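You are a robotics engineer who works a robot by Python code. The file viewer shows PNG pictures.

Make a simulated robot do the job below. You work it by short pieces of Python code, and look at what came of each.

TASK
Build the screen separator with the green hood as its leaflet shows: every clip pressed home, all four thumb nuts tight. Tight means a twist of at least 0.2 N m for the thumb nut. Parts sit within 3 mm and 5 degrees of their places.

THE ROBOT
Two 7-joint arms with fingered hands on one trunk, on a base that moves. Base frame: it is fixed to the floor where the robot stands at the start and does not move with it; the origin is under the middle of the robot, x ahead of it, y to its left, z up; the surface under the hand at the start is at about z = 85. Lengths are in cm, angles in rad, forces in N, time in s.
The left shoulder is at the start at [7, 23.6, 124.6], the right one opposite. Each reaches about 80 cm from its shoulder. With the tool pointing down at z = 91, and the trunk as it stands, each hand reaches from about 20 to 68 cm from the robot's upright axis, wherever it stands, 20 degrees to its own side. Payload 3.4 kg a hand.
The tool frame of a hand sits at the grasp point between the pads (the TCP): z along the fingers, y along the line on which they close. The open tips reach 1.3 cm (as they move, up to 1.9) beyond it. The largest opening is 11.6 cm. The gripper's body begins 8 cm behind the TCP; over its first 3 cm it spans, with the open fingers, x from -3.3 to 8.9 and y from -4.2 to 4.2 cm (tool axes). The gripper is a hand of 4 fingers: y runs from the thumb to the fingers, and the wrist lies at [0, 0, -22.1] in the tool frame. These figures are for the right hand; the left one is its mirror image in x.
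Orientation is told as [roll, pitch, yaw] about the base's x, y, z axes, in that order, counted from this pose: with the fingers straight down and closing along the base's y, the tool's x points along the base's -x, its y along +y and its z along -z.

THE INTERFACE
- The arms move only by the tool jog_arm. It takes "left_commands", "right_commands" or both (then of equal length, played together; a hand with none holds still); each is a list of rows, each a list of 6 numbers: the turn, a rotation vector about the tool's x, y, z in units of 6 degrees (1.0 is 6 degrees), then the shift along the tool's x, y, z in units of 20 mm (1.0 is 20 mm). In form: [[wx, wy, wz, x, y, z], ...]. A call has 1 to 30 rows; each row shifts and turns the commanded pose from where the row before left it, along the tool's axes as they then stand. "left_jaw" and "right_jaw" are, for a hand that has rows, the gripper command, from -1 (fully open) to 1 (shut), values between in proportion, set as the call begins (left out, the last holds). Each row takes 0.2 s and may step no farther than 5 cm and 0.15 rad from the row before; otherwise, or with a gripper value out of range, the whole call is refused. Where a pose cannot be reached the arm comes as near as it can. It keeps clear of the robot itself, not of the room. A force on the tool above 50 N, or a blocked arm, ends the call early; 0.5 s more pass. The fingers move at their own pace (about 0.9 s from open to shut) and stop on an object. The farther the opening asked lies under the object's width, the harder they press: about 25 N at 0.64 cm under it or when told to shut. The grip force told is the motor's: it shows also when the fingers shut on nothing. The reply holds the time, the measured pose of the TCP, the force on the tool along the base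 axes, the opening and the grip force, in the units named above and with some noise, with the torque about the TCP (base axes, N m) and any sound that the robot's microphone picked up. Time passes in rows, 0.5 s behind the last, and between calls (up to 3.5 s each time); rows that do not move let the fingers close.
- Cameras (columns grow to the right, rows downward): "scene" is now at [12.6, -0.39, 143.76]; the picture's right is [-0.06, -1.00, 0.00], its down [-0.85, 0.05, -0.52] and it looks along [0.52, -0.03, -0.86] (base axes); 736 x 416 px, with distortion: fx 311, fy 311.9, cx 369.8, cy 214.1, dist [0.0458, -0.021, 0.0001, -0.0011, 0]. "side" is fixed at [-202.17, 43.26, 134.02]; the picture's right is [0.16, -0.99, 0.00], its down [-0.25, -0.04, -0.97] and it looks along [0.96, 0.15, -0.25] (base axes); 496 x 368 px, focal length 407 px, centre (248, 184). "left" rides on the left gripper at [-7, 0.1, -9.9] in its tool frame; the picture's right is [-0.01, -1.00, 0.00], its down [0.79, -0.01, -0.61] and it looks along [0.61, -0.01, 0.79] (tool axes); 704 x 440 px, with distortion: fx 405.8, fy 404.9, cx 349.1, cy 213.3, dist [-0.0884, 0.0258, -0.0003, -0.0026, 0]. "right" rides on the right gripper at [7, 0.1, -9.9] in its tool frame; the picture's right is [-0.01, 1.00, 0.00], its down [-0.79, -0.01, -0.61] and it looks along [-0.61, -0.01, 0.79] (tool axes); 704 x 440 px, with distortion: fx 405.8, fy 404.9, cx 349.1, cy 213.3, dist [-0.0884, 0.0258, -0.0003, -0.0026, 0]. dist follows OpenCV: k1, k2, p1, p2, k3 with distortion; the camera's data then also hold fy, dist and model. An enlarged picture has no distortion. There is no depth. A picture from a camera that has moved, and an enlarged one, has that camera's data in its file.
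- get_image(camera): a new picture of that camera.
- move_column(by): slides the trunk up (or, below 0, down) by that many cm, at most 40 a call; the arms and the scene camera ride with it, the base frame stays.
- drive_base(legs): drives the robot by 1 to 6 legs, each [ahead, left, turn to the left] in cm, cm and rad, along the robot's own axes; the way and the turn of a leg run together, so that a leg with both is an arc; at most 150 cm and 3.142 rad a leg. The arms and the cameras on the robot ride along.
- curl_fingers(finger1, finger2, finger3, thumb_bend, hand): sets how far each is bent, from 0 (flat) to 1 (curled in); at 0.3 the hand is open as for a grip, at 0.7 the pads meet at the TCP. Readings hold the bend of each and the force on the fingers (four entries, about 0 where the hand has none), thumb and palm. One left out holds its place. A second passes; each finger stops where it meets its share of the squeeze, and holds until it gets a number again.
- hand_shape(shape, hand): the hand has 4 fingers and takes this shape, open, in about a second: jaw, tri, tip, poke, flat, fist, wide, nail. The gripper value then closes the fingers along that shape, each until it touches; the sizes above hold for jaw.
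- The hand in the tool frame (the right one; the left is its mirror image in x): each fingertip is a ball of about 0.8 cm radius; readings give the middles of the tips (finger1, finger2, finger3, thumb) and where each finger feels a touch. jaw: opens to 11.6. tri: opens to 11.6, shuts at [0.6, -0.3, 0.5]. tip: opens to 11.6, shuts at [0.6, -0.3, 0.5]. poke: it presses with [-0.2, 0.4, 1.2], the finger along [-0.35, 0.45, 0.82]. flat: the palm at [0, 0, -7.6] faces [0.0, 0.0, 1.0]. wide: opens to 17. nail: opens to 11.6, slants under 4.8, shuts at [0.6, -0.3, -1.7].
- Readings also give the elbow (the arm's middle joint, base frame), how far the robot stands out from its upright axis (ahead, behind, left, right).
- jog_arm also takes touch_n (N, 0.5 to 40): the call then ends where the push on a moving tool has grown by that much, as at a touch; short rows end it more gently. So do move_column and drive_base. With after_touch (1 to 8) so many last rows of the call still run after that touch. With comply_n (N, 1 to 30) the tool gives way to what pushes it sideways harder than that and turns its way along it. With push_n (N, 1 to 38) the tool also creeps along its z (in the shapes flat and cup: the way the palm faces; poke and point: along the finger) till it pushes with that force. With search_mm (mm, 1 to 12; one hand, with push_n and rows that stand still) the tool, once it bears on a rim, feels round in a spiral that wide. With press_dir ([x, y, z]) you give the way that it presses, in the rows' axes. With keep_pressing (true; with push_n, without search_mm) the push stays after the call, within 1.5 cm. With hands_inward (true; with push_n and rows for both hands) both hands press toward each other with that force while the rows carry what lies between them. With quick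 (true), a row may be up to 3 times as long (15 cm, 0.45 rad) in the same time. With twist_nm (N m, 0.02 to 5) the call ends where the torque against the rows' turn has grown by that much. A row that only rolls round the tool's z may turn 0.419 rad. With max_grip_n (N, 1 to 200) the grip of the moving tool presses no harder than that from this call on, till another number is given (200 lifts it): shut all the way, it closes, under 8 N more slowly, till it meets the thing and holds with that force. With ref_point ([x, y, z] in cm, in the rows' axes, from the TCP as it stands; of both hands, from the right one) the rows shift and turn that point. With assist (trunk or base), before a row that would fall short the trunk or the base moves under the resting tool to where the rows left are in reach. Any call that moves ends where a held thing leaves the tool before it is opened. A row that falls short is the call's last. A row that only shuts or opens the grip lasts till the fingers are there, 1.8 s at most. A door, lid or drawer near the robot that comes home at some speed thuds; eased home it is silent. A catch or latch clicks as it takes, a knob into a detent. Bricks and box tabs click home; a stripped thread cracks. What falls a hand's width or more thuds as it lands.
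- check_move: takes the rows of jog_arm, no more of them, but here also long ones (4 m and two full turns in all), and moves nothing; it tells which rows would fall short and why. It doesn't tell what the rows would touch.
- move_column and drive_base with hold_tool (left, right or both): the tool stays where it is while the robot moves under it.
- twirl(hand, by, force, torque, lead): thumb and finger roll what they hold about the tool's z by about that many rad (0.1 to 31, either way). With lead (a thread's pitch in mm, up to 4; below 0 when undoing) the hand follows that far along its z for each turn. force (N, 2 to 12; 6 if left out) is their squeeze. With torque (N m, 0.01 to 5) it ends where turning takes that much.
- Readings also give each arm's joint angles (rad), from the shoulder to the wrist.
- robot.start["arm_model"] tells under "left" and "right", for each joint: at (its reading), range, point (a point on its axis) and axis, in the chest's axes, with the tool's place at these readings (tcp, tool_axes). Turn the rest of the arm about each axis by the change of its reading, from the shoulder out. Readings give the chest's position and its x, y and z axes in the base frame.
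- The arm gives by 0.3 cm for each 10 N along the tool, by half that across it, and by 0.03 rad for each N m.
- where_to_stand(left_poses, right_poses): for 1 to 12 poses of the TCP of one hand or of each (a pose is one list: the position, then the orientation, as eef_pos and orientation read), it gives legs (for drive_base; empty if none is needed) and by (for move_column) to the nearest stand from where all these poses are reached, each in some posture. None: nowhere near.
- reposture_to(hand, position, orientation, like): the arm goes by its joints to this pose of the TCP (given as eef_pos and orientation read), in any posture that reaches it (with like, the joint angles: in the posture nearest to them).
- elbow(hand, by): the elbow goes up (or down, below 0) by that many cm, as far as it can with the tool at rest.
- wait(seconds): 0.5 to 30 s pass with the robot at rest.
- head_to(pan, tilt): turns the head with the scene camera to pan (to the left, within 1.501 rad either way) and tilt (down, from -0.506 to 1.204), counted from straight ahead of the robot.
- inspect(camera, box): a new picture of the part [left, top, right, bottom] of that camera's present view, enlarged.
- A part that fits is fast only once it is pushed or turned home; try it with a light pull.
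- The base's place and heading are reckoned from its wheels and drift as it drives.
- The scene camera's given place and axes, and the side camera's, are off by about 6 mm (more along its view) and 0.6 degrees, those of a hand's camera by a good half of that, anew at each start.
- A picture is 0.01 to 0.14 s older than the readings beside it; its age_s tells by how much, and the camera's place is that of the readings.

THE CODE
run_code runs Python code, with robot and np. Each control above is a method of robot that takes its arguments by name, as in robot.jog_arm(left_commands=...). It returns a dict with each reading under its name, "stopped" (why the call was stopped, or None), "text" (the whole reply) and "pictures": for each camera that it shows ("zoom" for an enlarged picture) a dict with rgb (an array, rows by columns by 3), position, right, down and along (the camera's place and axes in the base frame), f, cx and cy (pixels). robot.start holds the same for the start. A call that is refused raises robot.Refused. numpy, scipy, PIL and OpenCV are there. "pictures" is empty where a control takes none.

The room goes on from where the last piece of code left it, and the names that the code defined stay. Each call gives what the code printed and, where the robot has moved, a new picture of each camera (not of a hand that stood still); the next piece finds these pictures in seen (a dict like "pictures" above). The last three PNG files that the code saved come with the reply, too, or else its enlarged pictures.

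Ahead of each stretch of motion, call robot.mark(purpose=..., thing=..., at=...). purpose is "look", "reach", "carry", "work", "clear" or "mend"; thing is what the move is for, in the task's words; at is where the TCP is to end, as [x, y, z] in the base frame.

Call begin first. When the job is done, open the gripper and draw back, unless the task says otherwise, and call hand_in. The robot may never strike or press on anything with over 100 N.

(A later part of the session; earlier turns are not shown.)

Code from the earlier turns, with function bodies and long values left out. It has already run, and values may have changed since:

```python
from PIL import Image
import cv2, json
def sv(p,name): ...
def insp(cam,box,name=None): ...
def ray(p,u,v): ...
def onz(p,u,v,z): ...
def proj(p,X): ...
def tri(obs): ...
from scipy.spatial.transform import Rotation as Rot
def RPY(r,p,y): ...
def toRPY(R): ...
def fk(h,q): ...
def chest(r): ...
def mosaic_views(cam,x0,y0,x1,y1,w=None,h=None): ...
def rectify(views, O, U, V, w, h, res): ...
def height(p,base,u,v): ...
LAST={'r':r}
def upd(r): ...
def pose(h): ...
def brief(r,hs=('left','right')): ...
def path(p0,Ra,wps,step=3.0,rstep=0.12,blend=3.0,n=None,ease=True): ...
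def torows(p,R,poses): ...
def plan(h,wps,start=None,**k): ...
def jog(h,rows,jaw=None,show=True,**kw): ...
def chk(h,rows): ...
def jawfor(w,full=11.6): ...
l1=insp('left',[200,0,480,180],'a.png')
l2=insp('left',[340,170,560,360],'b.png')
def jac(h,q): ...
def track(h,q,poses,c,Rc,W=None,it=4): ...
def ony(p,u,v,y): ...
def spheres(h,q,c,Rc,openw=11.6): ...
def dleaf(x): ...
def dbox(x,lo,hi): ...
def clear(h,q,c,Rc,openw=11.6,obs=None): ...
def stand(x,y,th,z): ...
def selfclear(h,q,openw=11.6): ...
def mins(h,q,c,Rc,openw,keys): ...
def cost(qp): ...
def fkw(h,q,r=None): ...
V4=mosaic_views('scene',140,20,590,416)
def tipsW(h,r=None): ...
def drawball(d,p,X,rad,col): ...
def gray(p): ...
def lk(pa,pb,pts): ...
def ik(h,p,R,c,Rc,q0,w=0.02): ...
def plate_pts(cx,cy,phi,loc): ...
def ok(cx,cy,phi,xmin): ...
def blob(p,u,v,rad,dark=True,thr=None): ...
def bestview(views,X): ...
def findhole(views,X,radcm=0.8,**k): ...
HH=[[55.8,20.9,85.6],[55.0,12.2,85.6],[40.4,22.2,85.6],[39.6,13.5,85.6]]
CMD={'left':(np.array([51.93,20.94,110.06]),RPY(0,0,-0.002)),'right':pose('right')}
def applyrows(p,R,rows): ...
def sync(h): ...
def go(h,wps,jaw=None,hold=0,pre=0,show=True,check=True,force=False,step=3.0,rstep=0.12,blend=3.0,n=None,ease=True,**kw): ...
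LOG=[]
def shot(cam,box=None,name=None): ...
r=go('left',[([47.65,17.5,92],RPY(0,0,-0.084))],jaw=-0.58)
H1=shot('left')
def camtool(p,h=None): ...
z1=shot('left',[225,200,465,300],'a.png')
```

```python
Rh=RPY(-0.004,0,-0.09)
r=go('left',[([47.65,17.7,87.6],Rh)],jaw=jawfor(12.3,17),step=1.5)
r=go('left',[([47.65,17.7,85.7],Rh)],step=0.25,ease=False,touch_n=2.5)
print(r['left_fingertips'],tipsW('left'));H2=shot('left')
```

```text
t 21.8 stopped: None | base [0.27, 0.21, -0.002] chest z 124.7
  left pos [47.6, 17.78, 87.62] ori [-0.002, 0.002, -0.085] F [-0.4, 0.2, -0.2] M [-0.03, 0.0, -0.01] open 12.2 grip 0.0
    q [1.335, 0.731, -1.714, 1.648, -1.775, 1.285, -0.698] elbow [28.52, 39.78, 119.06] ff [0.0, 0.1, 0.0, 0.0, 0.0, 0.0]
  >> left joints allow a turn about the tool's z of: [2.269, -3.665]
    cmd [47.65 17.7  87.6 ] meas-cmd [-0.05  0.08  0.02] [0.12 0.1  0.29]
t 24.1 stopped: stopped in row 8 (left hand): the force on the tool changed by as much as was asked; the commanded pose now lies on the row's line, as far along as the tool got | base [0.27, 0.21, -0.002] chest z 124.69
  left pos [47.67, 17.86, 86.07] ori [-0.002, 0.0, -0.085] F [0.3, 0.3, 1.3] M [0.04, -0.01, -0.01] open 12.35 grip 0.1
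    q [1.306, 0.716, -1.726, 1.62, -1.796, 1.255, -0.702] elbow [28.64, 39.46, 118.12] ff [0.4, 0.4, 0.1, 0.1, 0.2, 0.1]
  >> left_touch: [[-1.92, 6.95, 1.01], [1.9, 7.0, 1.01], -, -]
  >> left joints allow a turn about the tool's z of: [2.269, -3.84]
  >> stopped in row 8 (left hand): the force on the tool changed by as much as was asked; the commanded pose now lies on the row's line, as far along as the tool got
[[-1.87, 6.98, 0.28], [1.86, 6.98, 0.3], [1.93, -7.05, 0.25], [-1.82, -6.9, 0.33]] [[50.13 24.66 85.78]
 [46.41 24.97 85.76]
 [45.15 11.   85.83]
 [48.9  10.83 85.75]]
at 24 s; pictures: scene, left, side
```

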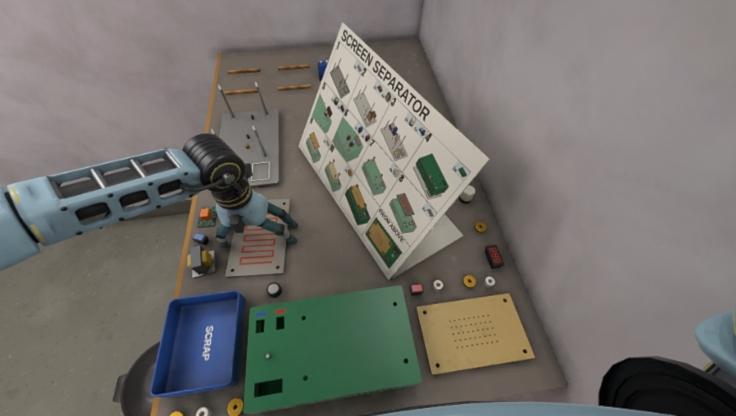

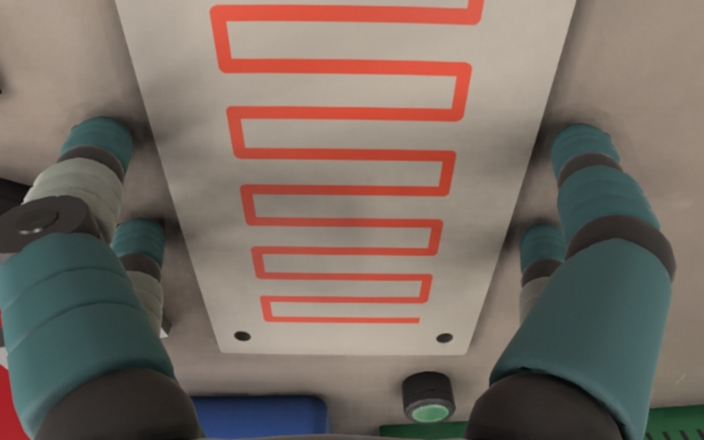

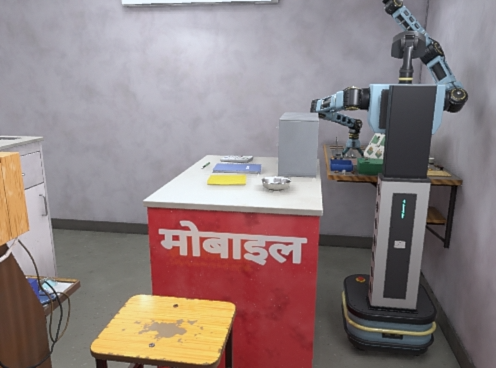

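```python
CAL1=[shot('left',b) for b in ([200,0,500,190],[200,180,500,370],[205,290,323,364],[370,290,488,364])]
robot.mark(purpose='carry',thing='heater plate (to make room for the base plate)',at=[39.9,5.0,86.3])
p,R=CMD['left']
r=go('left',[(p+[0,0,0.12],Rh)],n=1,hold=3,jaw=1)
print(r['left_fingertips']);H3=shot('left')
r=go('left',[(p+[0,0,3.0],Rh)],step=0.8,hold=2)
print(r['left_fingertips']);H4=shot('left')
```

```text
t 25.4 stopped: None | base [0.27, 0.21, -0.002] chest z 124.67
  left pos [47.62, 17.72, 86.18] ori [-0.003, 0.001, -0.093] F [-0.2, 0.1, 3.4] M [0.02, -0.03, 0.01] open 10.62 grip 5.0
    q [1.309, 0.719, -1.724, 1.623, -1.794, 1.258, -0.71] elbow [28.62, 39.44, 118.55] ff [3.8, 3.9, 3.8, 0.0, 3.5, 0.0]
  >> left_mean force: [0.0, 0.19, 1.63]
  >> left_touch: [[-1.85, 5.64, 0.72], [1.9, 5.63, 0.69], [1.9, -5.62, 0.79], [-2.0, -5.61, 0.77]]
  >> right_mean force: [-0.16, 0.05, -0.12]
  >> left joints allow a turn about the tool's z of: [2.269, -3.84]
    cmd [47.67 17.86 86.19] meas-cmd [-0.05 -0.14 -0.01] [ 0.06  0.05 -0.17]
[[-1.9, 6.17, 0.48], [1.92, 6.2, 0.53], [1.95, -6.12, 0.47], [-1.87, -6.1, 0.56]]
t 26.6 stopped: stopped in row 5 (left hand): the held thing left the tool; the commanded pose is now the measured one | base [0.27, 0.21, -0.002] chest z 124.67
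  left pos [47.74, 17.77, 87.55] ori [-0.003, 0.002, -0.093] F [-0.6, 0.5, 0.7] M [-0.02, -0.01, 0.01] open 8.08 grip 11.3
    q [1.328, 0.733, -1.71, 1.648, -1.78, 1.283, -0.709] elbow [28.44, 39.79, 119.05] ff [0.1, 0.0, 0.0, 0.0, 0.0, 0.0]
  >> left joints allow a turn about the tool's z of: [2.269, -3.665]
  >> stopped in row 5 (left hand): the held thing left the tool; the commanded pose is now the measured one
[[-1.9, 3.88, 0.71], [1.9, 3.83, 0.65], [1.84, -3.8, 0.76], [-1.98, -4.35, 0.64]]
at 27 s; pictures: scene, left, side, 168_zoom.png, 169_zoom.png, 170_zoom.png
```

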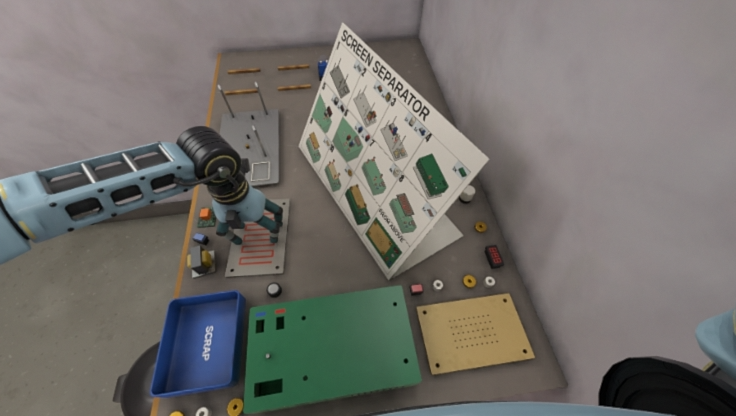

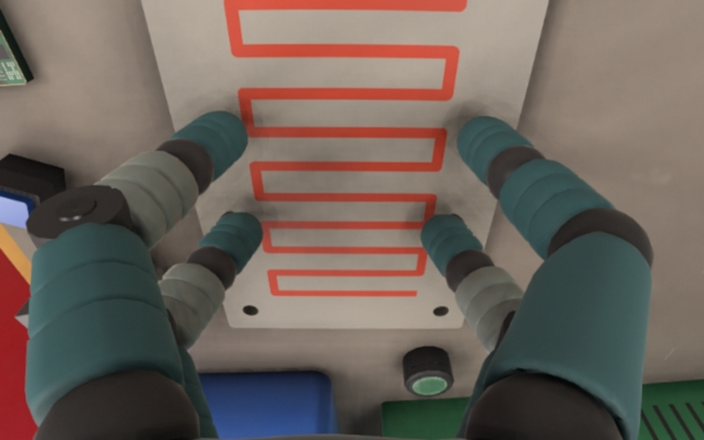

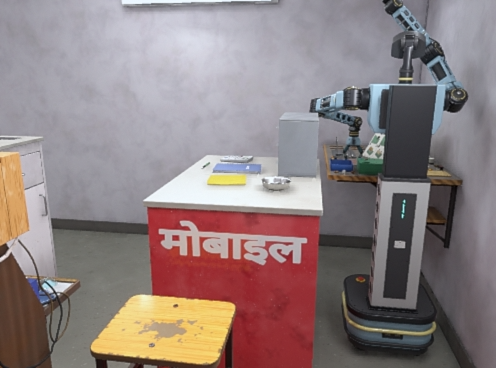

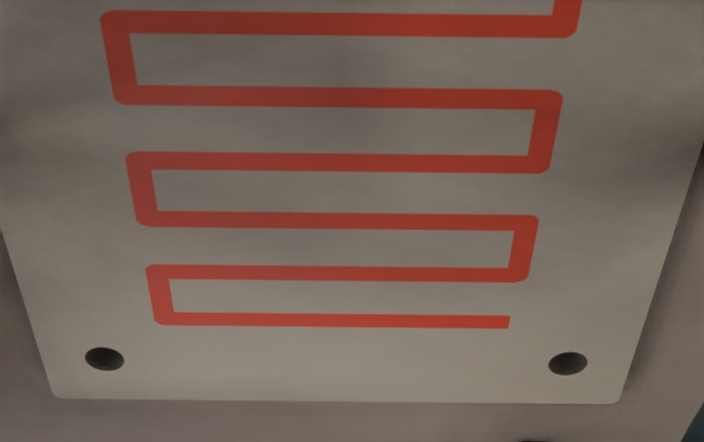

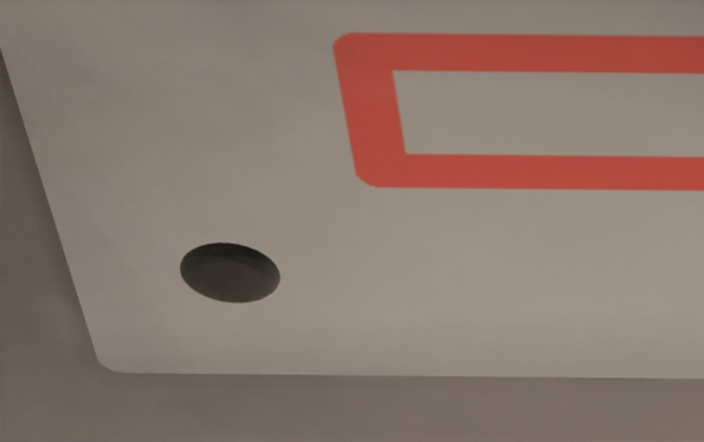

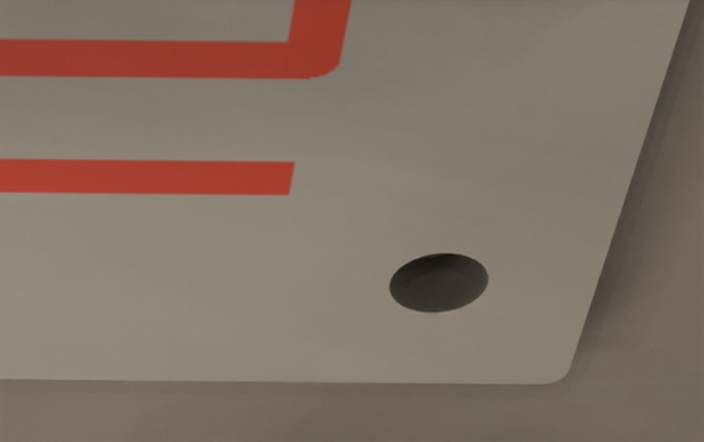

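```python
Image.fromarray(np.hstack([H2['rgb'],H3['rgb']])).save('a.png')
robot.mark(purpose='mend',thing='heater plate',at=[47.65,17.75,86.1])
sync('left')
r=go('left',[([47.66,17.75,86.9],Rh)],jaw=jawfor(12.0,17),pre=2,n=2,hold=1)
r=go('left',[([47.66,17.75,85.8],Rh)],step=0.2,ease=False,touch_n=2.5)
p,R=CMD['left']
r=go('left',[],hold=10,jaw=1)
print(r['left_fingertips'])
```

```text
t 28.8 stopped: None | base [0.27, 0.21, -0.002] chest z 124.67
  left pos [47.51, 17.77, 86.81] ori [-0.003, 0.002, -0.093] F [-0.2, 0.2, 0.0] M [-0.03, -0.02, 0.01] open 11.95 grip 0.1
    q [1.314, 0.728, -1.717, 1.641, -1.791, 1.271, -0.705] elbow [28.3, 39.64, 118.55] ff [0.0, 0.0, 0.1, 0.0, 0.1, 0.1]
  >> left joints allow a turn about the tool's z of: [2.269, -3.665]
    cmd [47.66 17.75 86.9 ] meas-cmd [-0.15  0.02 -0.09] [ 0.07  0.11 -0.17]
t 30.7 stopped: stopped in row 6 (left hand): the force on the tool changed by as much as was asked; the commanded pose now lies on the row's line, as far along as the tool got | base [0.27, 0.21, -0.002] chest z 124.5
  left pos [47.59, 17.81, 86.12] ori [-0.003, 0.002, -0.093] F [0.5, 0.5, 1.9] M [0.05, -0.02, -0.02] open 12.0 grip 0.1
    q [1.304, 0.723, -1.721, 1.627, -1.799, 1.258, -0.71] elbow [28.61, 39.57, 118.42] ff [0.5, 0.4, 0.2, 0.0, 0.3, 0.0]
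  >> left_touch: [[-1.85, 6.78, 1.11], [1.92, 6.76, 1.13], -, [-1.9, -6.84, 1.07]]
  >> left joints allow a turn about the tool's z of: [2.269, -3.84]
  >> stopped in row 6 (left hand): the force on the tool changed by as much as was asked; the commanded pose now lies on the row's line, as far along as the tool got
t 33.4 stopped: None | base [0.27, 0.21, -0.002] chest z 124.59
  left pos [47.55, 17.75, 86.73] ori [-0.001, -0.003, -0.092] F [-0.9, -0.8, 17.0] M [0.2, 0.09, 0.05] open 9.24 grip 17.4
    q [1.311, 0.724, -1.716, 1.634, -1.798, 1.269, -0.705] elbow [28.38, 39.78, 118.53] ff [13.2, 12.3, 13.1, 0.0, 10.8, 0.0]
  >> left_mean force: [-0.13, 0.27, 10.99]
  >> left_touch: [[-2.05, 5.54, 1.3], [1.69, 5.42, 1.34], [1.95, -5.46, 1.35], [-1.76, -5.46, 1.31]]
  >> right_mean force: [-0.09, 0.05, -0.1]
  >> left joints allow a turn about the tool's z of: [2.269, -3.84]
    cmd [47.59 17.81 86.12] meas-cmd [-0.04 -0.06  0.61] [ 0.09 -0.3   0.06]
[[-1.96, 5.08, 0.57], [1.9, 5.16, 0.59], [1.89, -4.96, 0.56], [-1.88, -5.0, 0.62]]
at 33 s; pictures: scene, left, side, a.png
```

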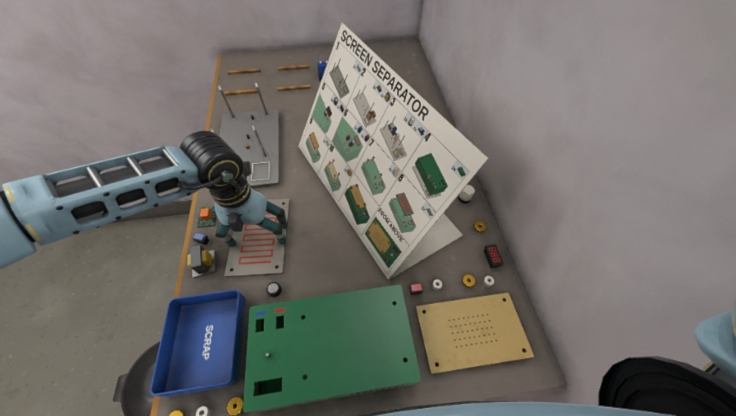

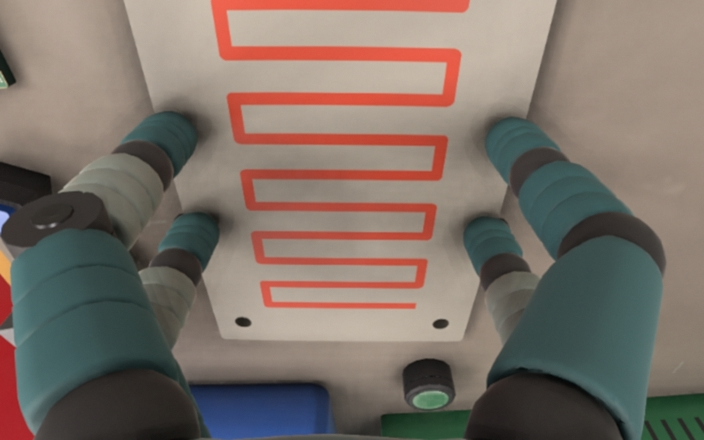

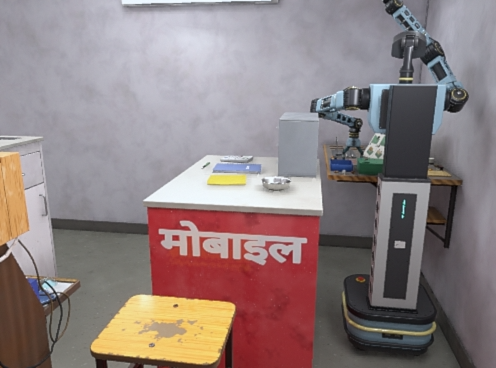

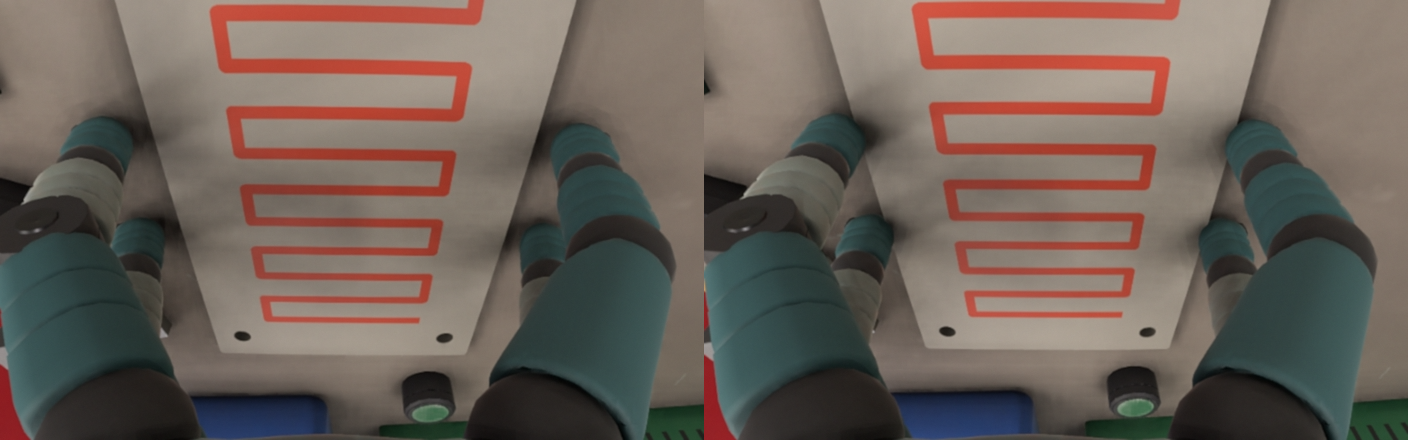

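```python
r=go('left',[([47.63,17.78,86.7],Rh)],jaw=jawfor(11.9,17),n=1,hold=2,show=False)
r=go('left',[([47.63,17.78,86.17],Rh)],n=2,hold=1)
r=go('left',[],hold=10,jaw=1,max_grip_n=4)
print(r['left_fingertips'])
```

```text
t 35.5 stopped: None | base [0.27, 0.21, -0.002] chest z 124.71
  left pos [47.74, 17.66, 86.24] ori [-0.005, -0.003, -0.091] F [1.0, -1.4, 0.1] M [0.03, -0.02, -0.01] open 11.89 grip 0.1
    q [1.304, 0.723, -1.717, 1.628, -1.801, 1.257, -0.707] elbow [28.44, 39.44, 118.3] ff [0.1, 0.3, 0.0, 0.0, 0.0, 0.1]
  >> left joints allow a turn about the tool's z of: [2.269, -3.84]
    cmd [47.63 17.78 86.17] meas-cmd [ 0.11 -0.12  0.07] [-0.07 -0.17 -0.06]
t 37.8 stopped: None | base [0.27, 0.21, -0.002] chest z 124.71
  left pos [47.64, 17.65, 86.39] ori [-0.003, -0.003, -0.091] F [0.8, 0.9, 2.3] M [0.08, 0.01, 0.0] open 10.66 grip 3.8
    q [1.304, 0.723, -1.717, 1.628, -1.801, 1.26, -0.705] elbow [28.33, 39.55, 118.56] ff [3.5, 3.4, 2.6, 0.1, 2.5, 0.0]
  >> left_mean force: [0.15, 1.05, 2.08]
  >> left_touch: [[-1.89, 5.77, 0.71], [1.9, 5.72, 0.76], [1.87, -5.51, 0.8], [-1.87, -5.49, 0.74]]
  >> right_mean force: [0.09, -0.03, -0.14]
  >> left joints allow a turn about the tool's z of: [2.269, -3.84]
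    cmd [47.63 17.78 86.17] meas-cmd [ 0.01 -0.13  0.22] [ 0.04 -0.18 -0.06]
[[-1.87, 6.28, 0.44], [1.93, 6.23, 0.51], [1.95, -6.14, 0.45], [-1.86, -6.06, 0.5]]
at 38 s; pictures: scene, left, side
```

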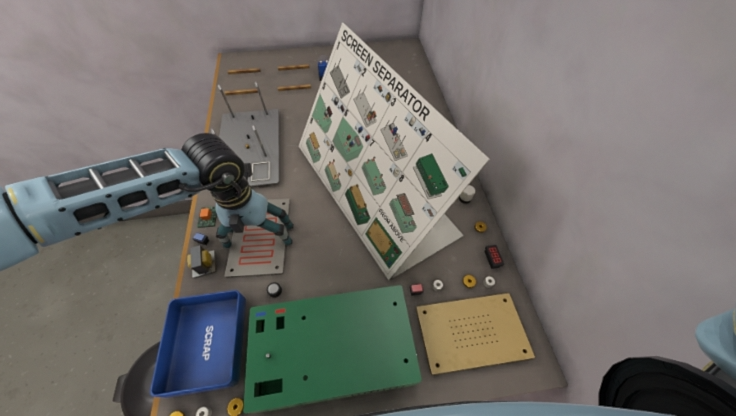

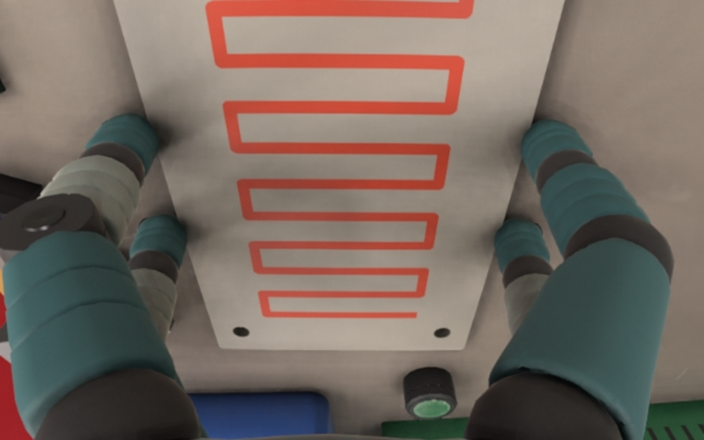

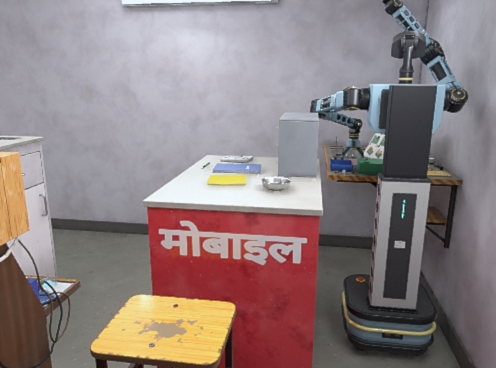

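```python
robot.mark(purpose='carry',thing='heater plate (to make room for the base plate)',at=[39.9,5.0,86.3])
A0=shot('left',[200,180,500,370])
r=go('left',[([47.63,17.78,86.65],Rh)],n=4,ease=False,hold=5)
print(r['left_fingertips']);A1=shot('left',[200,180,500,370])
print(lk(A0,A1,[(104,350),(566,355),(150,265),(535,215)])-np.array([(104,350),(566,355),(150,265),(535,215)]))
```

```text
t 40.3 stopped: None | base [0.27, 0.21, -0.002] chest z 124.71
  left pos [47.58, 17.72, 86.75] ori [-0.003, -0.003, -0.091] F [0.6, 1.1, 3.8] M [0.04, 0.03, -0.02] open 9.63 grip 4.4
    q [1.312, 0.728, -1.714, 1.642, -1.798, 1.271, -0.7] elbow [28.32, 39.73, 118.38] ff [1.6, 1.3, 0.9, 0.0, 0.6, 0.0]
  >> left_mean force: [0.28, 0.65, 3.82]
  >> left_touch: [[-1.92, 5.41, 1.24], [1.8, 5.35, 1.27], [1.89, -5.12, 1.29], [-1.94, -5.3, 1.4]]
  >> right_mean force: [-0.01, -0.13, -0.05]
  >> left joints allow a turn about the tool's z of: [2.269, -3.665]
    cmd [47.63 17.78 86.65] meas-cmd [-0.05 -0.06  0.1 ] [ 0.04 -0.18 -0.06]
[[-1.91, 5.2, 0.71], [1.92, 5.21, 0.57], [1.9, -5.07, 0.61], [-1.93, -5.28, 0.63]]
[[  2.3  -26.94]
 [ -7.69 -26.75]
 [  1.28 -27.5 ]
 [ -7.45 -27.31]]
at 40 s; pictures: scene, left, side, 190_zoom.png, 193_zoom.png
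```

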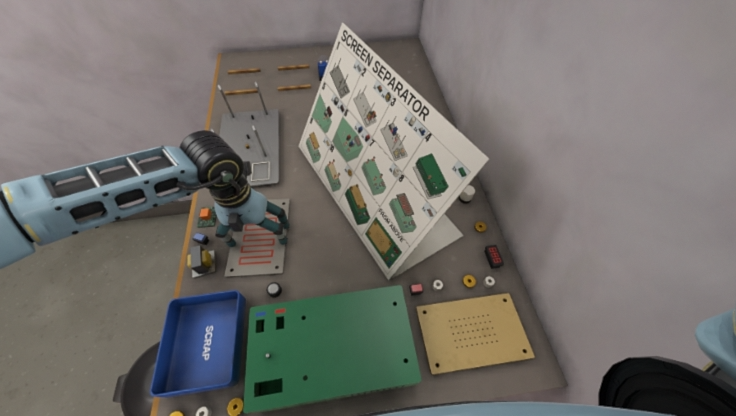

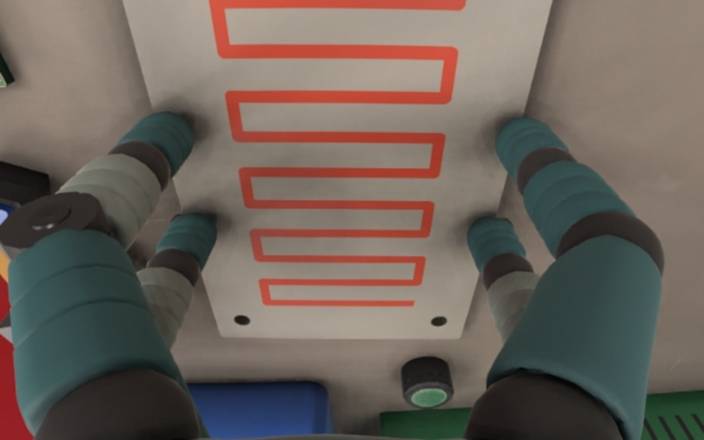

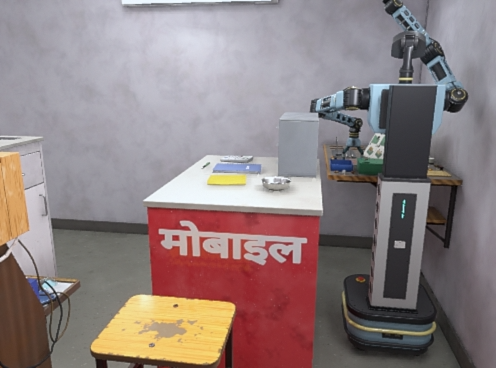

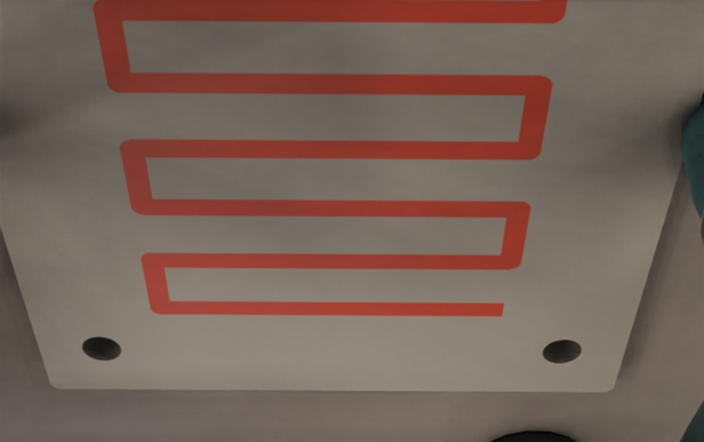

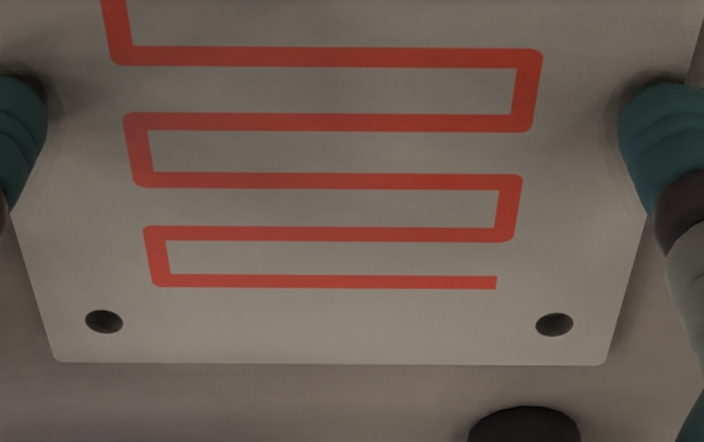

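```python
def holes_tool(p,pts,zt,rad=18):
    return [blob(p,u,v,rad)[0] for u,v in pts]
B0=shot('left')
r=go('left',[([47.4,14.5,86.65],RPY(-0.004,0,-0.03))],pre=4,step=0.8,jaw=jawfor(9.6,17),push_n=10,hold=1,max_grip_n=200)
B1=shot('left');print(lk(B0,B1,[(241,320),(438,321)])-np.array([(241,320),(438,321)]))
```

```text
t 43.2 stopped: None | base [0.27, 0.21, -0.002] chest z 124.72
  left pos [47.44, 14.52, 86.6] ori [0.02, -0.003, -0.031] F [-0.9, 5.1, 12.5] M [0.84, 0.04, -0.04] open 9.56 grip 0.1
    q [1.304, 0.625, -1.714, 1.606, -1.822, 1.299, -0.567] elbow [29.87, 37.58, 117.92] ff [5.6, 7.1, 0.1, 0.1, 0.1, 0.0]
  >> left_touch: [[-1.85, 6.28, 1.12], [1.95, 6.35, 1.12], -, -]
  >> left joints allow a turn about the tool's z of: [2.443, -3.665]
[[-29.16  -0.32]
 [-24.58  42.11]]
at 43 s; pictures: scene, left, side
```

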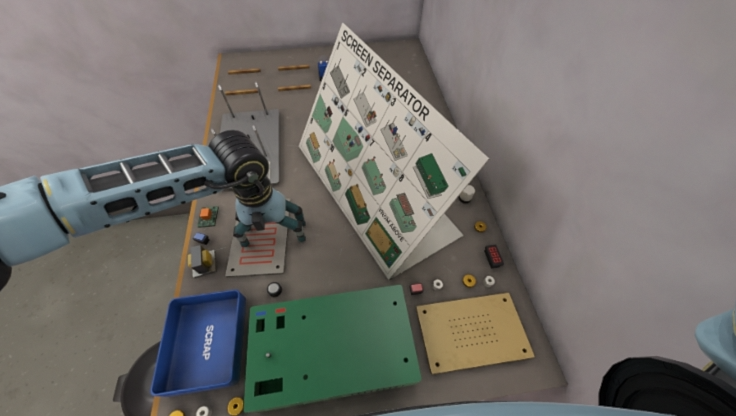

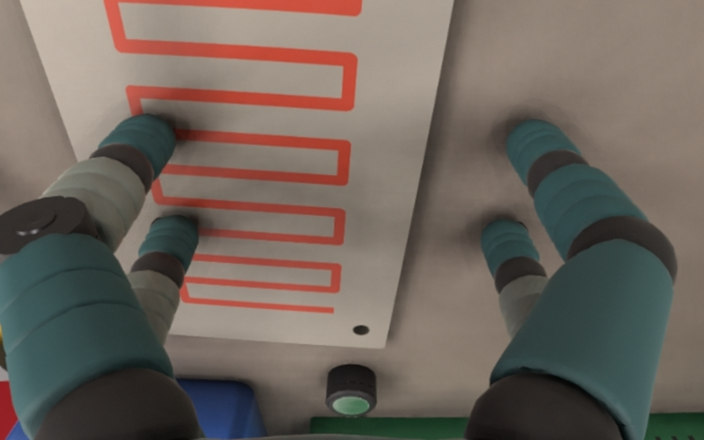

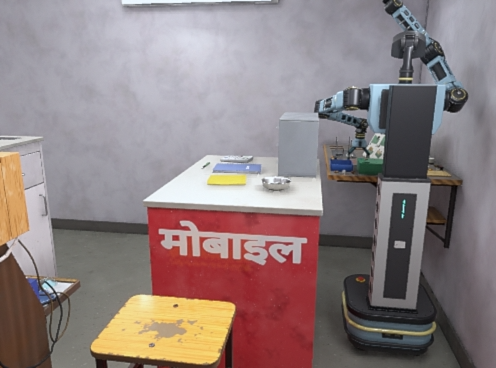

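```python
print(LAST['r']['left_fingertips'],LAST['r']['left_bend'])
shot('scene',[215,190,330,260],'a.png');shot('left',[90,95,208,169],'b.png')
p=insp('side',[315,120,398,182],'c.png')
```

```text
[[-1.84, 5.72, 0.39], [1.94, 5.82, 0.41], [1.85, -5.53, 0.29], [-1.86, -5.61, 0.57]] [0.36, 0.35, 0.37, 0.37]
at 43 s; pictures: a.png, b.png, c.png
```

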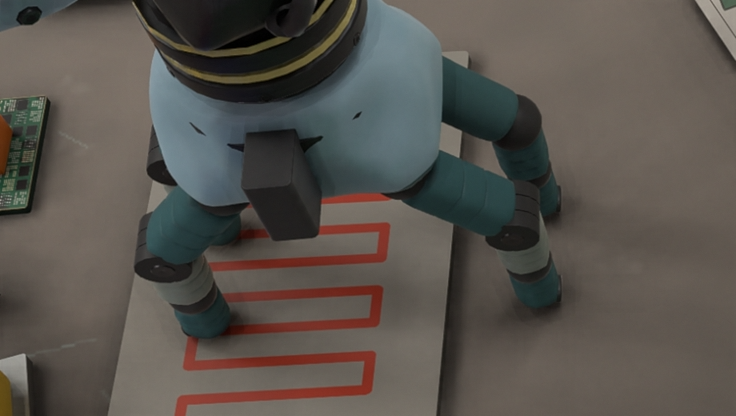

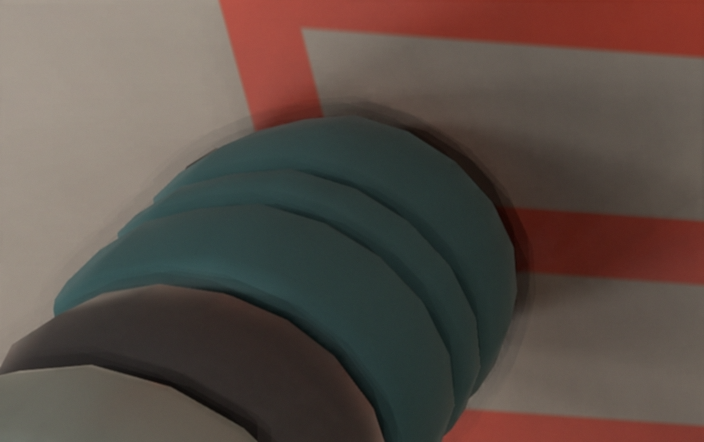

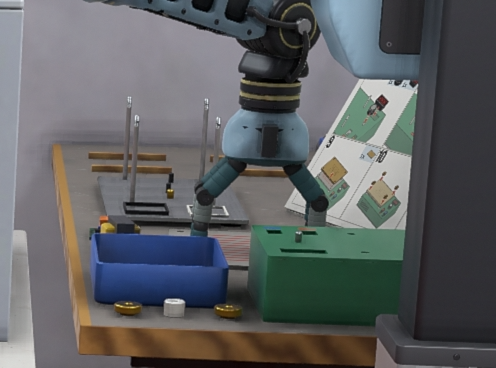

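```python
robot.mark(purpose='mend',thing='heater plate',at=[47.63,17.75,86.15])
r=go('left',[([47.45,14.7,87.4],RPY(-0.004,0,-0.04)),([47.63,17.75,87.2],Rh),([47.63,17.75,86.15],Rh)],jaw=jawfor(12.0,17),step=0.9,blend=0.4,pre=1,hold=1)
C0=shot('left')
r=go('left',[],hold=7,jaw=1,max_grip_n=4)
C1=shot('left')
if 10.4<r['left_opening']<11.0:
    robot.mark(purpose='carry',thing='heater plate (to make room for the base plate)',at=[40.2,5.2,86.15])
    r=go('left',[([46.9,10.6,86.15],RPY(-0.004,0,0.08))],step=0.9)
    C2=shot('left');print(lk(C1,C2,[(240,331),(441,333)])-np.array([(240,331),(441,333)]))
```

```text
t 46.0 stopped: None | base [0.27, 0.21, -0.002] chest z 124.61
  left pos [47.33, 17.33, 86.04] ori [-0.014, -0.005, -0.087] F [-1.4, -3.6, 12.3] M [0.64, -0.06, 0.08] open 12.12 grip 0.0
    q [1.286, 0.719, -1.707, 1.623, -1.806, 1.251, -0.702] elbow [28.39, 39.54, 117.69] ff [5.5, 5.2, 0.7, 0.0, 0.6, 0.0]
  >> left_touch: [[-1.91, 6.93, 0.83], [1.81, 6.98, 0.94], [1.9, -6.81, 1.18], [-1.89, -6.84, 1.1]]
  >> left joints allow a turn about the tool's z of: [2.269, -3.84]
    cmd [47.63 17.75 86.15] meas-cmd [-0.3  -0.42 -0.11] [-0.6  -0.23  0.17]
t 47.7 stopped: None | base [0.27, 0.21, -0.002] chest z 124.7
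  left pos [47.52, 17.56, 85.98] ori [-0.015, -0.006, -0.086] F [-0.6, 2.1, 12.9] M [0.51, -0.01, 0.09] open 10.3 grip 3.8
    q [1.286, 0.724, -1.705, 1.623, -1.805, 1.25, -0.707] elbow [28.63, 39.8, 118.15] ff [7.0, 7.9, 4.5, 0.0, 3.6, 0.0]
  >> left_mean force: [-1.09, 0.75, 12.76]
  >> left_touch: [[-1.81, 6.2, 0.74], [1.91, 6.52, 0.89], [1.87, -5.5, 0.68], [-1.82, -5.68, 0.91]]
  >> right_mean force: [0.05, -0.01, -0.07]
  >> left joints allow a turn about the tool's z of: [2.269, -3.84]
    cmd [47.63 17.75 86.15] meas-cmd [-0.11 -0.19 -0.17] [-0.66 -0.29  0.23]
at 48 s; pictures: scene, left, side
```

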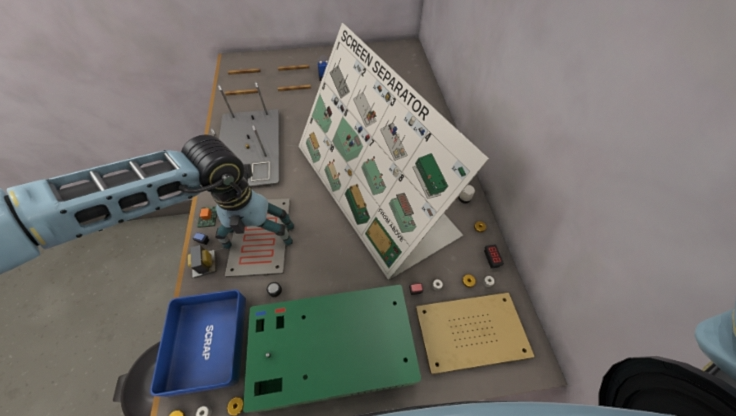

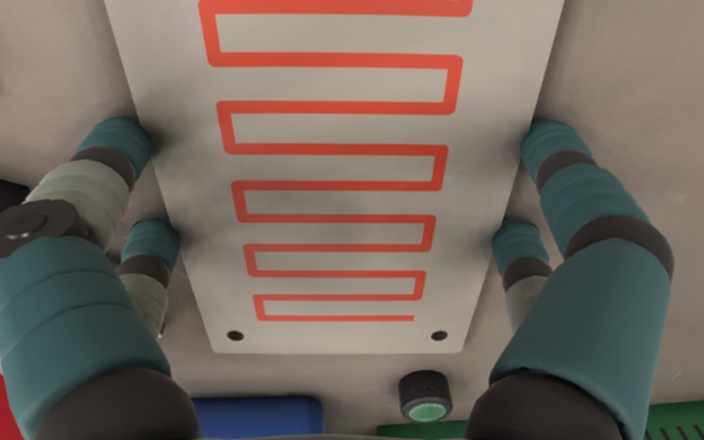

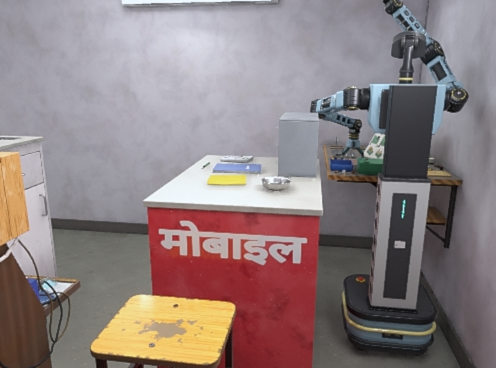

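```python
import re,ast,time
def getcmd(h,k=4):
    tips=np.array(LAST['r'][h+'_fingertips']);A=[];B=[]
    for t in ([0,0,0],[5.13,4.07,-6.21],[-6.37,3.19,-9.43],[1.71,-7.29,-12.67],[-3.3,-2.2,-3.1],[7.7,-1.1,-8.8])[:k]:
        tx=robot.check_move(**{h+'_commands':[[0,0,0]+[x/2 for x in t]]})['text']
        m=re.search(r'base frame\): (\[\[.*\]\])',tx);B.append(np.array(ast.literal_eval(m.group(1))));A.append(tips+t)
    A=np.vstack(A);B=np.vstack(B);a,b=A.mean(0),B.mean(0)
    R=Rot.align_vectors(B-b,A-a)[0].as_matrix();return b-R@a,R,np.abs(A@R.T+b-R@a-B).max()
t0=time.time();p,R,e=getcmd('left');print(p,toRPY(R).round(4).tolist(),e,time.time()-t0)
def sync(h):
    p,R,e=getcmd(h);CMD[h]=(p,R)
sync('left')
```

```text
[47.53 17.53 85.44] [-0.028, -0.0055, -0.086] 0.0876589728479189 1.124622106552124
at 48 s; pictures: scene, side
```

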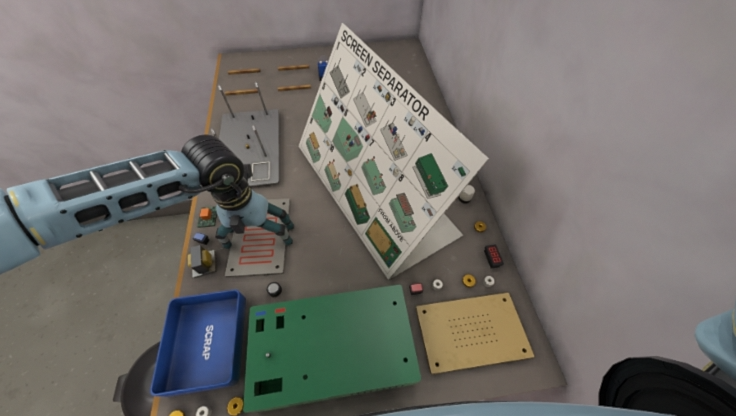

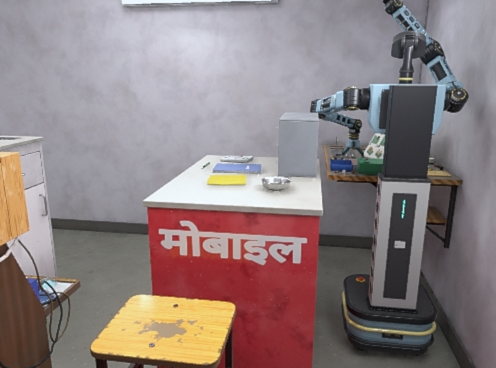

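```python
robot.mark(purpose='carry',thing='heater plate (to make room for the base plate)',at=[40.2,5.2,86.1])
r=go('left',[([47.55,17.65,86.1],RPY(0,0,-0.088))],n=2,hold=2)
C1=shot('left')
if 10.2<r['left_opening']<11.0:
    r=go('left',[([47.0,11.5,86.1],RPY(0,0,0.06))],step=0.9)
    C2=shot('left');print(lk(C1,C2,[(238,333),(440,334)])-np.array([(238,333),(440,334)]))
```

```text
t 48.7 stopped: None | base [0.27, 0.21, -0.002] chest z 124.6
  left pos [47.59, 17.65, 86.17] ori [-0.004, 0.002, -0.092] F [1.0, -0.3, 2.3] M [-0.07, -0.01, 0.05] open 10.52 grip 3.7
    q [1.293, 0.721, -1.707, 1.625, -1.803, 1.267, -0.709] elbow [28.58, 39.35, 117.99] ff [3.8, 3.8, 4.2, 0.0, 4.3, 0.0]
  >> left_mean force: [-0.25, 0.3, 2.51]
  >> left_touch: [[-1.91, 5.74, 0.61], [1.93, 5.67, 0.6], [1.94, -5.51, 0.72], [-1.91, -5.54, 0.83]]
  >> right_mean force: [-0.27, 0.08, 0.23]
  >> left joints allow a turn about the tool's z of: [2.269, -3.84]
    cmd [47.55 17.65 86.1 ] meas-cmd [0.04 0.   0.07] [-0.22  0.13 -0.23]
t 50.0 stopped: stopped in row 5 (left hand): the held thing left the tool; the commanded pose is now the measured one | base [0.27, 0.2, -0.002] chest z 124.58
  left pos [47.43, 15.7, 86.68] ori [0.01, 0.002, -0.04] F [-0.6, -0.9, 4.4] M [0.06, 0.01, 0.06] open 10.24 grip 3.8
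    q [1.3, 0.668, -1.7, 1.621, -1.813, 1.299, -0.607] elbow [29.17, 38.61, 117.97] ff [1.5, 1.3, 1.8, 0.0, 0.9, 0.0]
  >> left_touch: [[-2.1, 5.6, 1.3], [1.67, 5.65, 1.27], [1.91, -5.2, 1.14], [-1.84, -5.16, 1.17]]
  >> left joints allow a turn about the tool's z of: [2.269, -3.665]
  >> stopped in row 5 (left hand): the held thing left the tool; the commanded pose is now the measured one
[[ -4.91 -12.31]
 [-10.43  -8.78]]
at 50 s; pictures: scene, left, side
```

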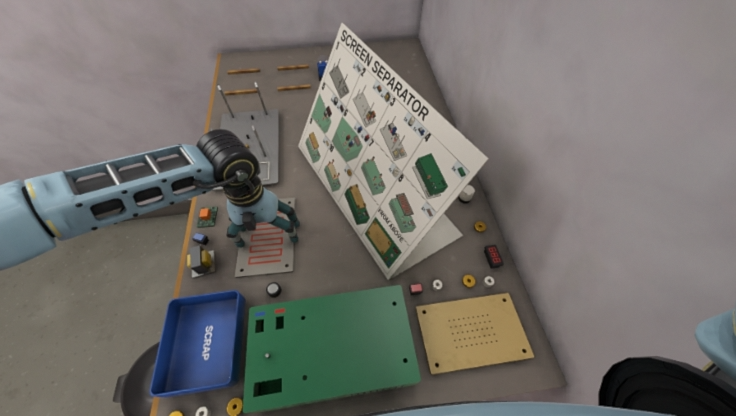

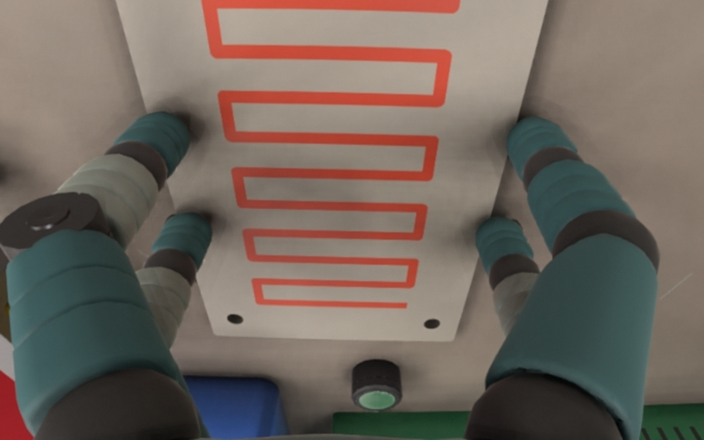

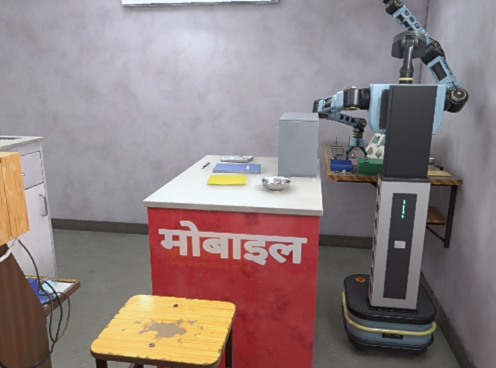

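```python
def camray(p,u,v):
    if 'dist' in p and p['dist'] is not None and np.any(p['dist']):
        K=np.array([[p['f'],0,p['cx']],[0,p.get('fy',p['f']),p['cy']],[0,0,1.]])
        xy=cv2.undistortPoints(np.array([[[u,v]]],float),K,np.array(p['dist'],float))[0,0]
    else: xy=np.array([(u-p['cx'])/p['f'],(v-p['cy'])/p['f']])
    return np.array([xy[0],xy[1],1.])
from scipy.ndimage import map_coordinates
def edgepts(p,a,b,n=15,w=8,ch=None,sign=0):
    """sub-pixel edge points along the rough segment a-b"""
    im=np.asarray(p['rgb']).astype(np.float32);im=cv2.GaussianBlur(im,(0,0),1.0)
    a=np.array(a,float);b=np.array(b,float);d=(b-a)/np.linalg.norm(b-a);nn=np.array([-d[1],d[0]]);out=[]
    s=np.arange(-w,w+.01,.25)
    for t in np.linspace(0,1,n):
        c=a+(b-a)*t;pr=np.zeros((len(s),3))
        for o in(-2,-1,0,1,2):
            P=c+o*d+s[:,None]*nn
            pr+=np.stack([map_coordinates(im[...,k],[P[:,1],P[:,0]],order=1,mode='nearest') for k in range(3)],1)
        gr=np.gradient(pr,axis=0)
        g=np.linalg.norm(gr,axis=1) if sign==0 else np.maximum(0,sign*gr.sum(1))
        i=np.argmax(g);lo,hi=max(0,i-6),min(len(s),i+7);ww=np.maximum(g[lo:hi]-.5*g[i],0)
        out.append(c+nn*(s[lo:hi]@ww/max(ww.sum(),1e-9)))
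    return np.array(out)
c0,c1,c2,c3=CAL1
hA=blob(c2,230,272,75,thr=.5)[0];hB=blob(c3,438,283,75,thr=.5)[0];print(hA,hB)
eL=[camray(H2,*x) for x in edgepts(H2,(114,5),(140,95),8,4)]+[camray(c2,*x) for x in edgepts(c2,(8,80),(90,335),8,8)]
eR=[camray(H2,*x) for x in edgepts(H2,(575,5),(548,95),8,4)]+[camray(c3,*x) for x in edgepts(c3,(685,15),(577,345),8,8)]
eN=[camray(c2,*x) for x in edgepts(c2,(140,372),(690,377),8,8)]+[camray(c3,*x) for x in edgepts(c3,(10,379),(530,383),8,8)]
def lineN(rs):
    rs=np.array(rs);rs/=np.linalg.norm(rs,axis=1)[:,None];u,s,vt=np.linalg.svd(rs);return vt[2],s[2]
nL,a=lineN(eL);nR,b=lineN(eR);nN,c_=lineN(eN);print(a,b,c_)
dx=np.cross(nL,nR);dx/=np.linalg.norm(dx);dy=np.cross(nN,dx);dy/=np.linalg.norm(dy);nz=np.cross(dx,dy);nz*=np.sign(nz[2])
RC0=np.array([[-0.009,0.794,0.608],[-1,-0.006,-0.006],[-0.001,-0.608,0.794]]);u,s,vt=np.linalg.svd(RC0);RC0=u@vt
np.set_printoptions(precision=4)
Rt=RPY(*H2['r']['left_orientation'])
print('plane normal by picture, in base',Rt@RC0@nz,'long edge',Rt@RC0@dx)
rA,rB=camray(c2,*hA),camray(c3,*hB)
for nzz in (nz,(Rt@RC0).T@[0,0,-1.]):
    A_,B_=rA/(rA@nzz),rB/(rB@nzz);h=8.8/np.linalg.norm(A_-B_)
    print('height',h,'holes in tool rel cam',RC0@A_*h,RC0@B_*h)
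    wl=[(r_/(r_@nzz)*h)@dy for r_ in eL];wr=[(r_/(r_@nzz)*h)@dy for r_ in eR];print('width',np.mean(wl)-np.mean(wr),'hole to end',np.mean([(r_/(r_@nzz)*h)@dx for r_ in eN])-(A_*h)@dx)
np.set_printoptions(precision=2)
```

```text
[229.28 272.09] [438.24 282.23]
0.0003988281570676403 0.0003731073078555771 0.00016593157071038175
plane normal by picture, in base [-0.0042 -0.0072 -1.    ] long edge [ 0.9962 -0.0872 -0.0035]
height 10.609825038818208 holes in tool rel cam [14.8793  4.4901 10.5817] [14.8981 -4.3098 10.5334]
width 11.1970866621184 hole to end -1.3067063707205335
height 10.557601025335497 holes in tool rel cam [14.8328  4.476  10.5487] [14.9446 -4.3232 10.5663]
width 11.17189508742802 hole to end -1.3609084521677435
at 50 s; pictures: none, as the robot has not moved
```

```python
def rotab(a,b):
    v=np.cross(a,b);return Rot.from_rotvec(v/np.linalg.norm(v)*np.arcsin(np.linalg.norm(v))).as_matrix()
RC1=rotab(RC0@nz,Rt.T@[0,0,-1.])@RC0
CAM={'left':dict(t=np.array([-7.0,0.1,-9.97]),R=RC1)}
def toolray(p,u,v,h=None):
    c=CAM[h or p['cam']];d=c['R']@camray(p,u,v);return c['t'],d/np.linalg.norm(d)
def ontool(p,u,v,z,h=None):
    o,d=toolray(p,u,v,h);return o+d*(z-o[2])/d[2]
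for P_,zt,segs in ((H3,0.72,[((113,5),(138,95)),((205,310),(215,340)),((568,5),(541,95)),((473,310),(463,342))]),(C1,0.65,[((110,5),(135,95)),((203,310),(213,340)),((565,5),(538,95)),((472,310),(462,342))])):
    E=[np.array([ontool(P_,*x,zt) for x in edgepts(P_,a,b,8,6)]) for a,b in segs]
    Lp=np.vstack(E[:2]);Rp=np.vstack(E[2:]);fl=np.polyfit(Lp[:,0],Lp[:,1],1);fr=np.polyfit(Rp[:,0],Rp[:,1],1)
    print(fl.round(4).tolist(),fr.round(4).tolist(),np.abs(np.polyval(fl,Lp[:,0])-Lp[:,1]).max(),P_['r']['left_fingertips'])
```

```text
[-0.0039, 5.8476] [-0.0037, -5.1753] 0.004743035968411746 [[-1.9, 6.17, 0.48], [1.92, 6.2, 0.53], [1.95, -6.12, 0.47], [-1.87, -6.1, 0.56]]
[0.0017, 5.9081] [0.0037, -5.1559] 0.003026145813085357 [[-1.87, 6.18, 0.35], [1.88, 6.24, 0.37], [1.97, -6.11, 0.43], [-1.89, -6.09, 0.52]]
at 50 s; pictures: none, as the robot has not moved
```

```python
CAM['left']['t']=np.array([-7.1,-0.21,-9.97])
ZT=85.05
def world(p,useCmd=False):
    """a picture with the calibrated camera pose"""
    h=p['cam'];r=p['r']
    t,R=(p['cmd'][h] if useCmd else (np.array(r[h+'_eef_pos']),RPY(*r[h+'_orientation'])))
    q=dict(p);Rc_=R@CAM[h]['R'];q['position']=t+R@CAM[h]['t'];q['right'],q['down'],q['along']=Rc_.T;return q
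W=world(C2)
a=onz(W,*blob(W,235,319,14)[0],85.45);b=onz(W,*blob(W,432,323,14)[0],85.45);print(a,b,np.linalg.norm(a-b))
d=(a-b)/np.linalg.norm(a-b);yaw=np.arctan2(d[1],d[0])-np.pi/2;print('centre',(a+b)/2+7.7*np.array([np.cos(yaw),np.sin(yaw),0]),yaw)
print('knob',onz(W,377,399,86.9),onz(W,377,360,ZT))
W1=world(H1);print('hood far edge',onz(W1,369,342,ZT),onz(W1,500,335,ZT),'knob',onz(W1,408,315,86.9),onz(W1,408,283,ZT))
W0=world(LOG[0]);print('leaflet edge',onz(W0,596,2,ZT),onz(W0,601,120,ZT),'hood',onz(W0,381,228,ZT),'table edge',onz(W0,195,2,ZT),onz(W0,256,327,ZT),onz(W0,300,328,ZT))
print(CMD['left'][0],toRPY(CMD['left'][1]))
```

```text
[40.24 20.8  85.45] [39.81 12.11 85.45] 8.700505062908826
centre [47.72 16.07 85.45] -0.049172728713506864
knob [35.92 14.51 86.9 ] [36.36 14.45 85.05]
hood far edge [30.29 16.99 85.05] [30.44  7.79 85.05] knob [35.49 14.55 86.9 ] [36.23 14.39 85.05]
leaflet edge [54.03  0.89 85.05] [43.84 -3.27 85.05] hood [30.37 17.1  85.05] table edge [53.45 33.05 85.05] [12.18 33.57 85.05] [12.1  27.4  85.05]
[47.55 15.88 86.46] [ 0.01  0.   -0.04]
at 50 s; pictures: none, as the robot has not moved
```

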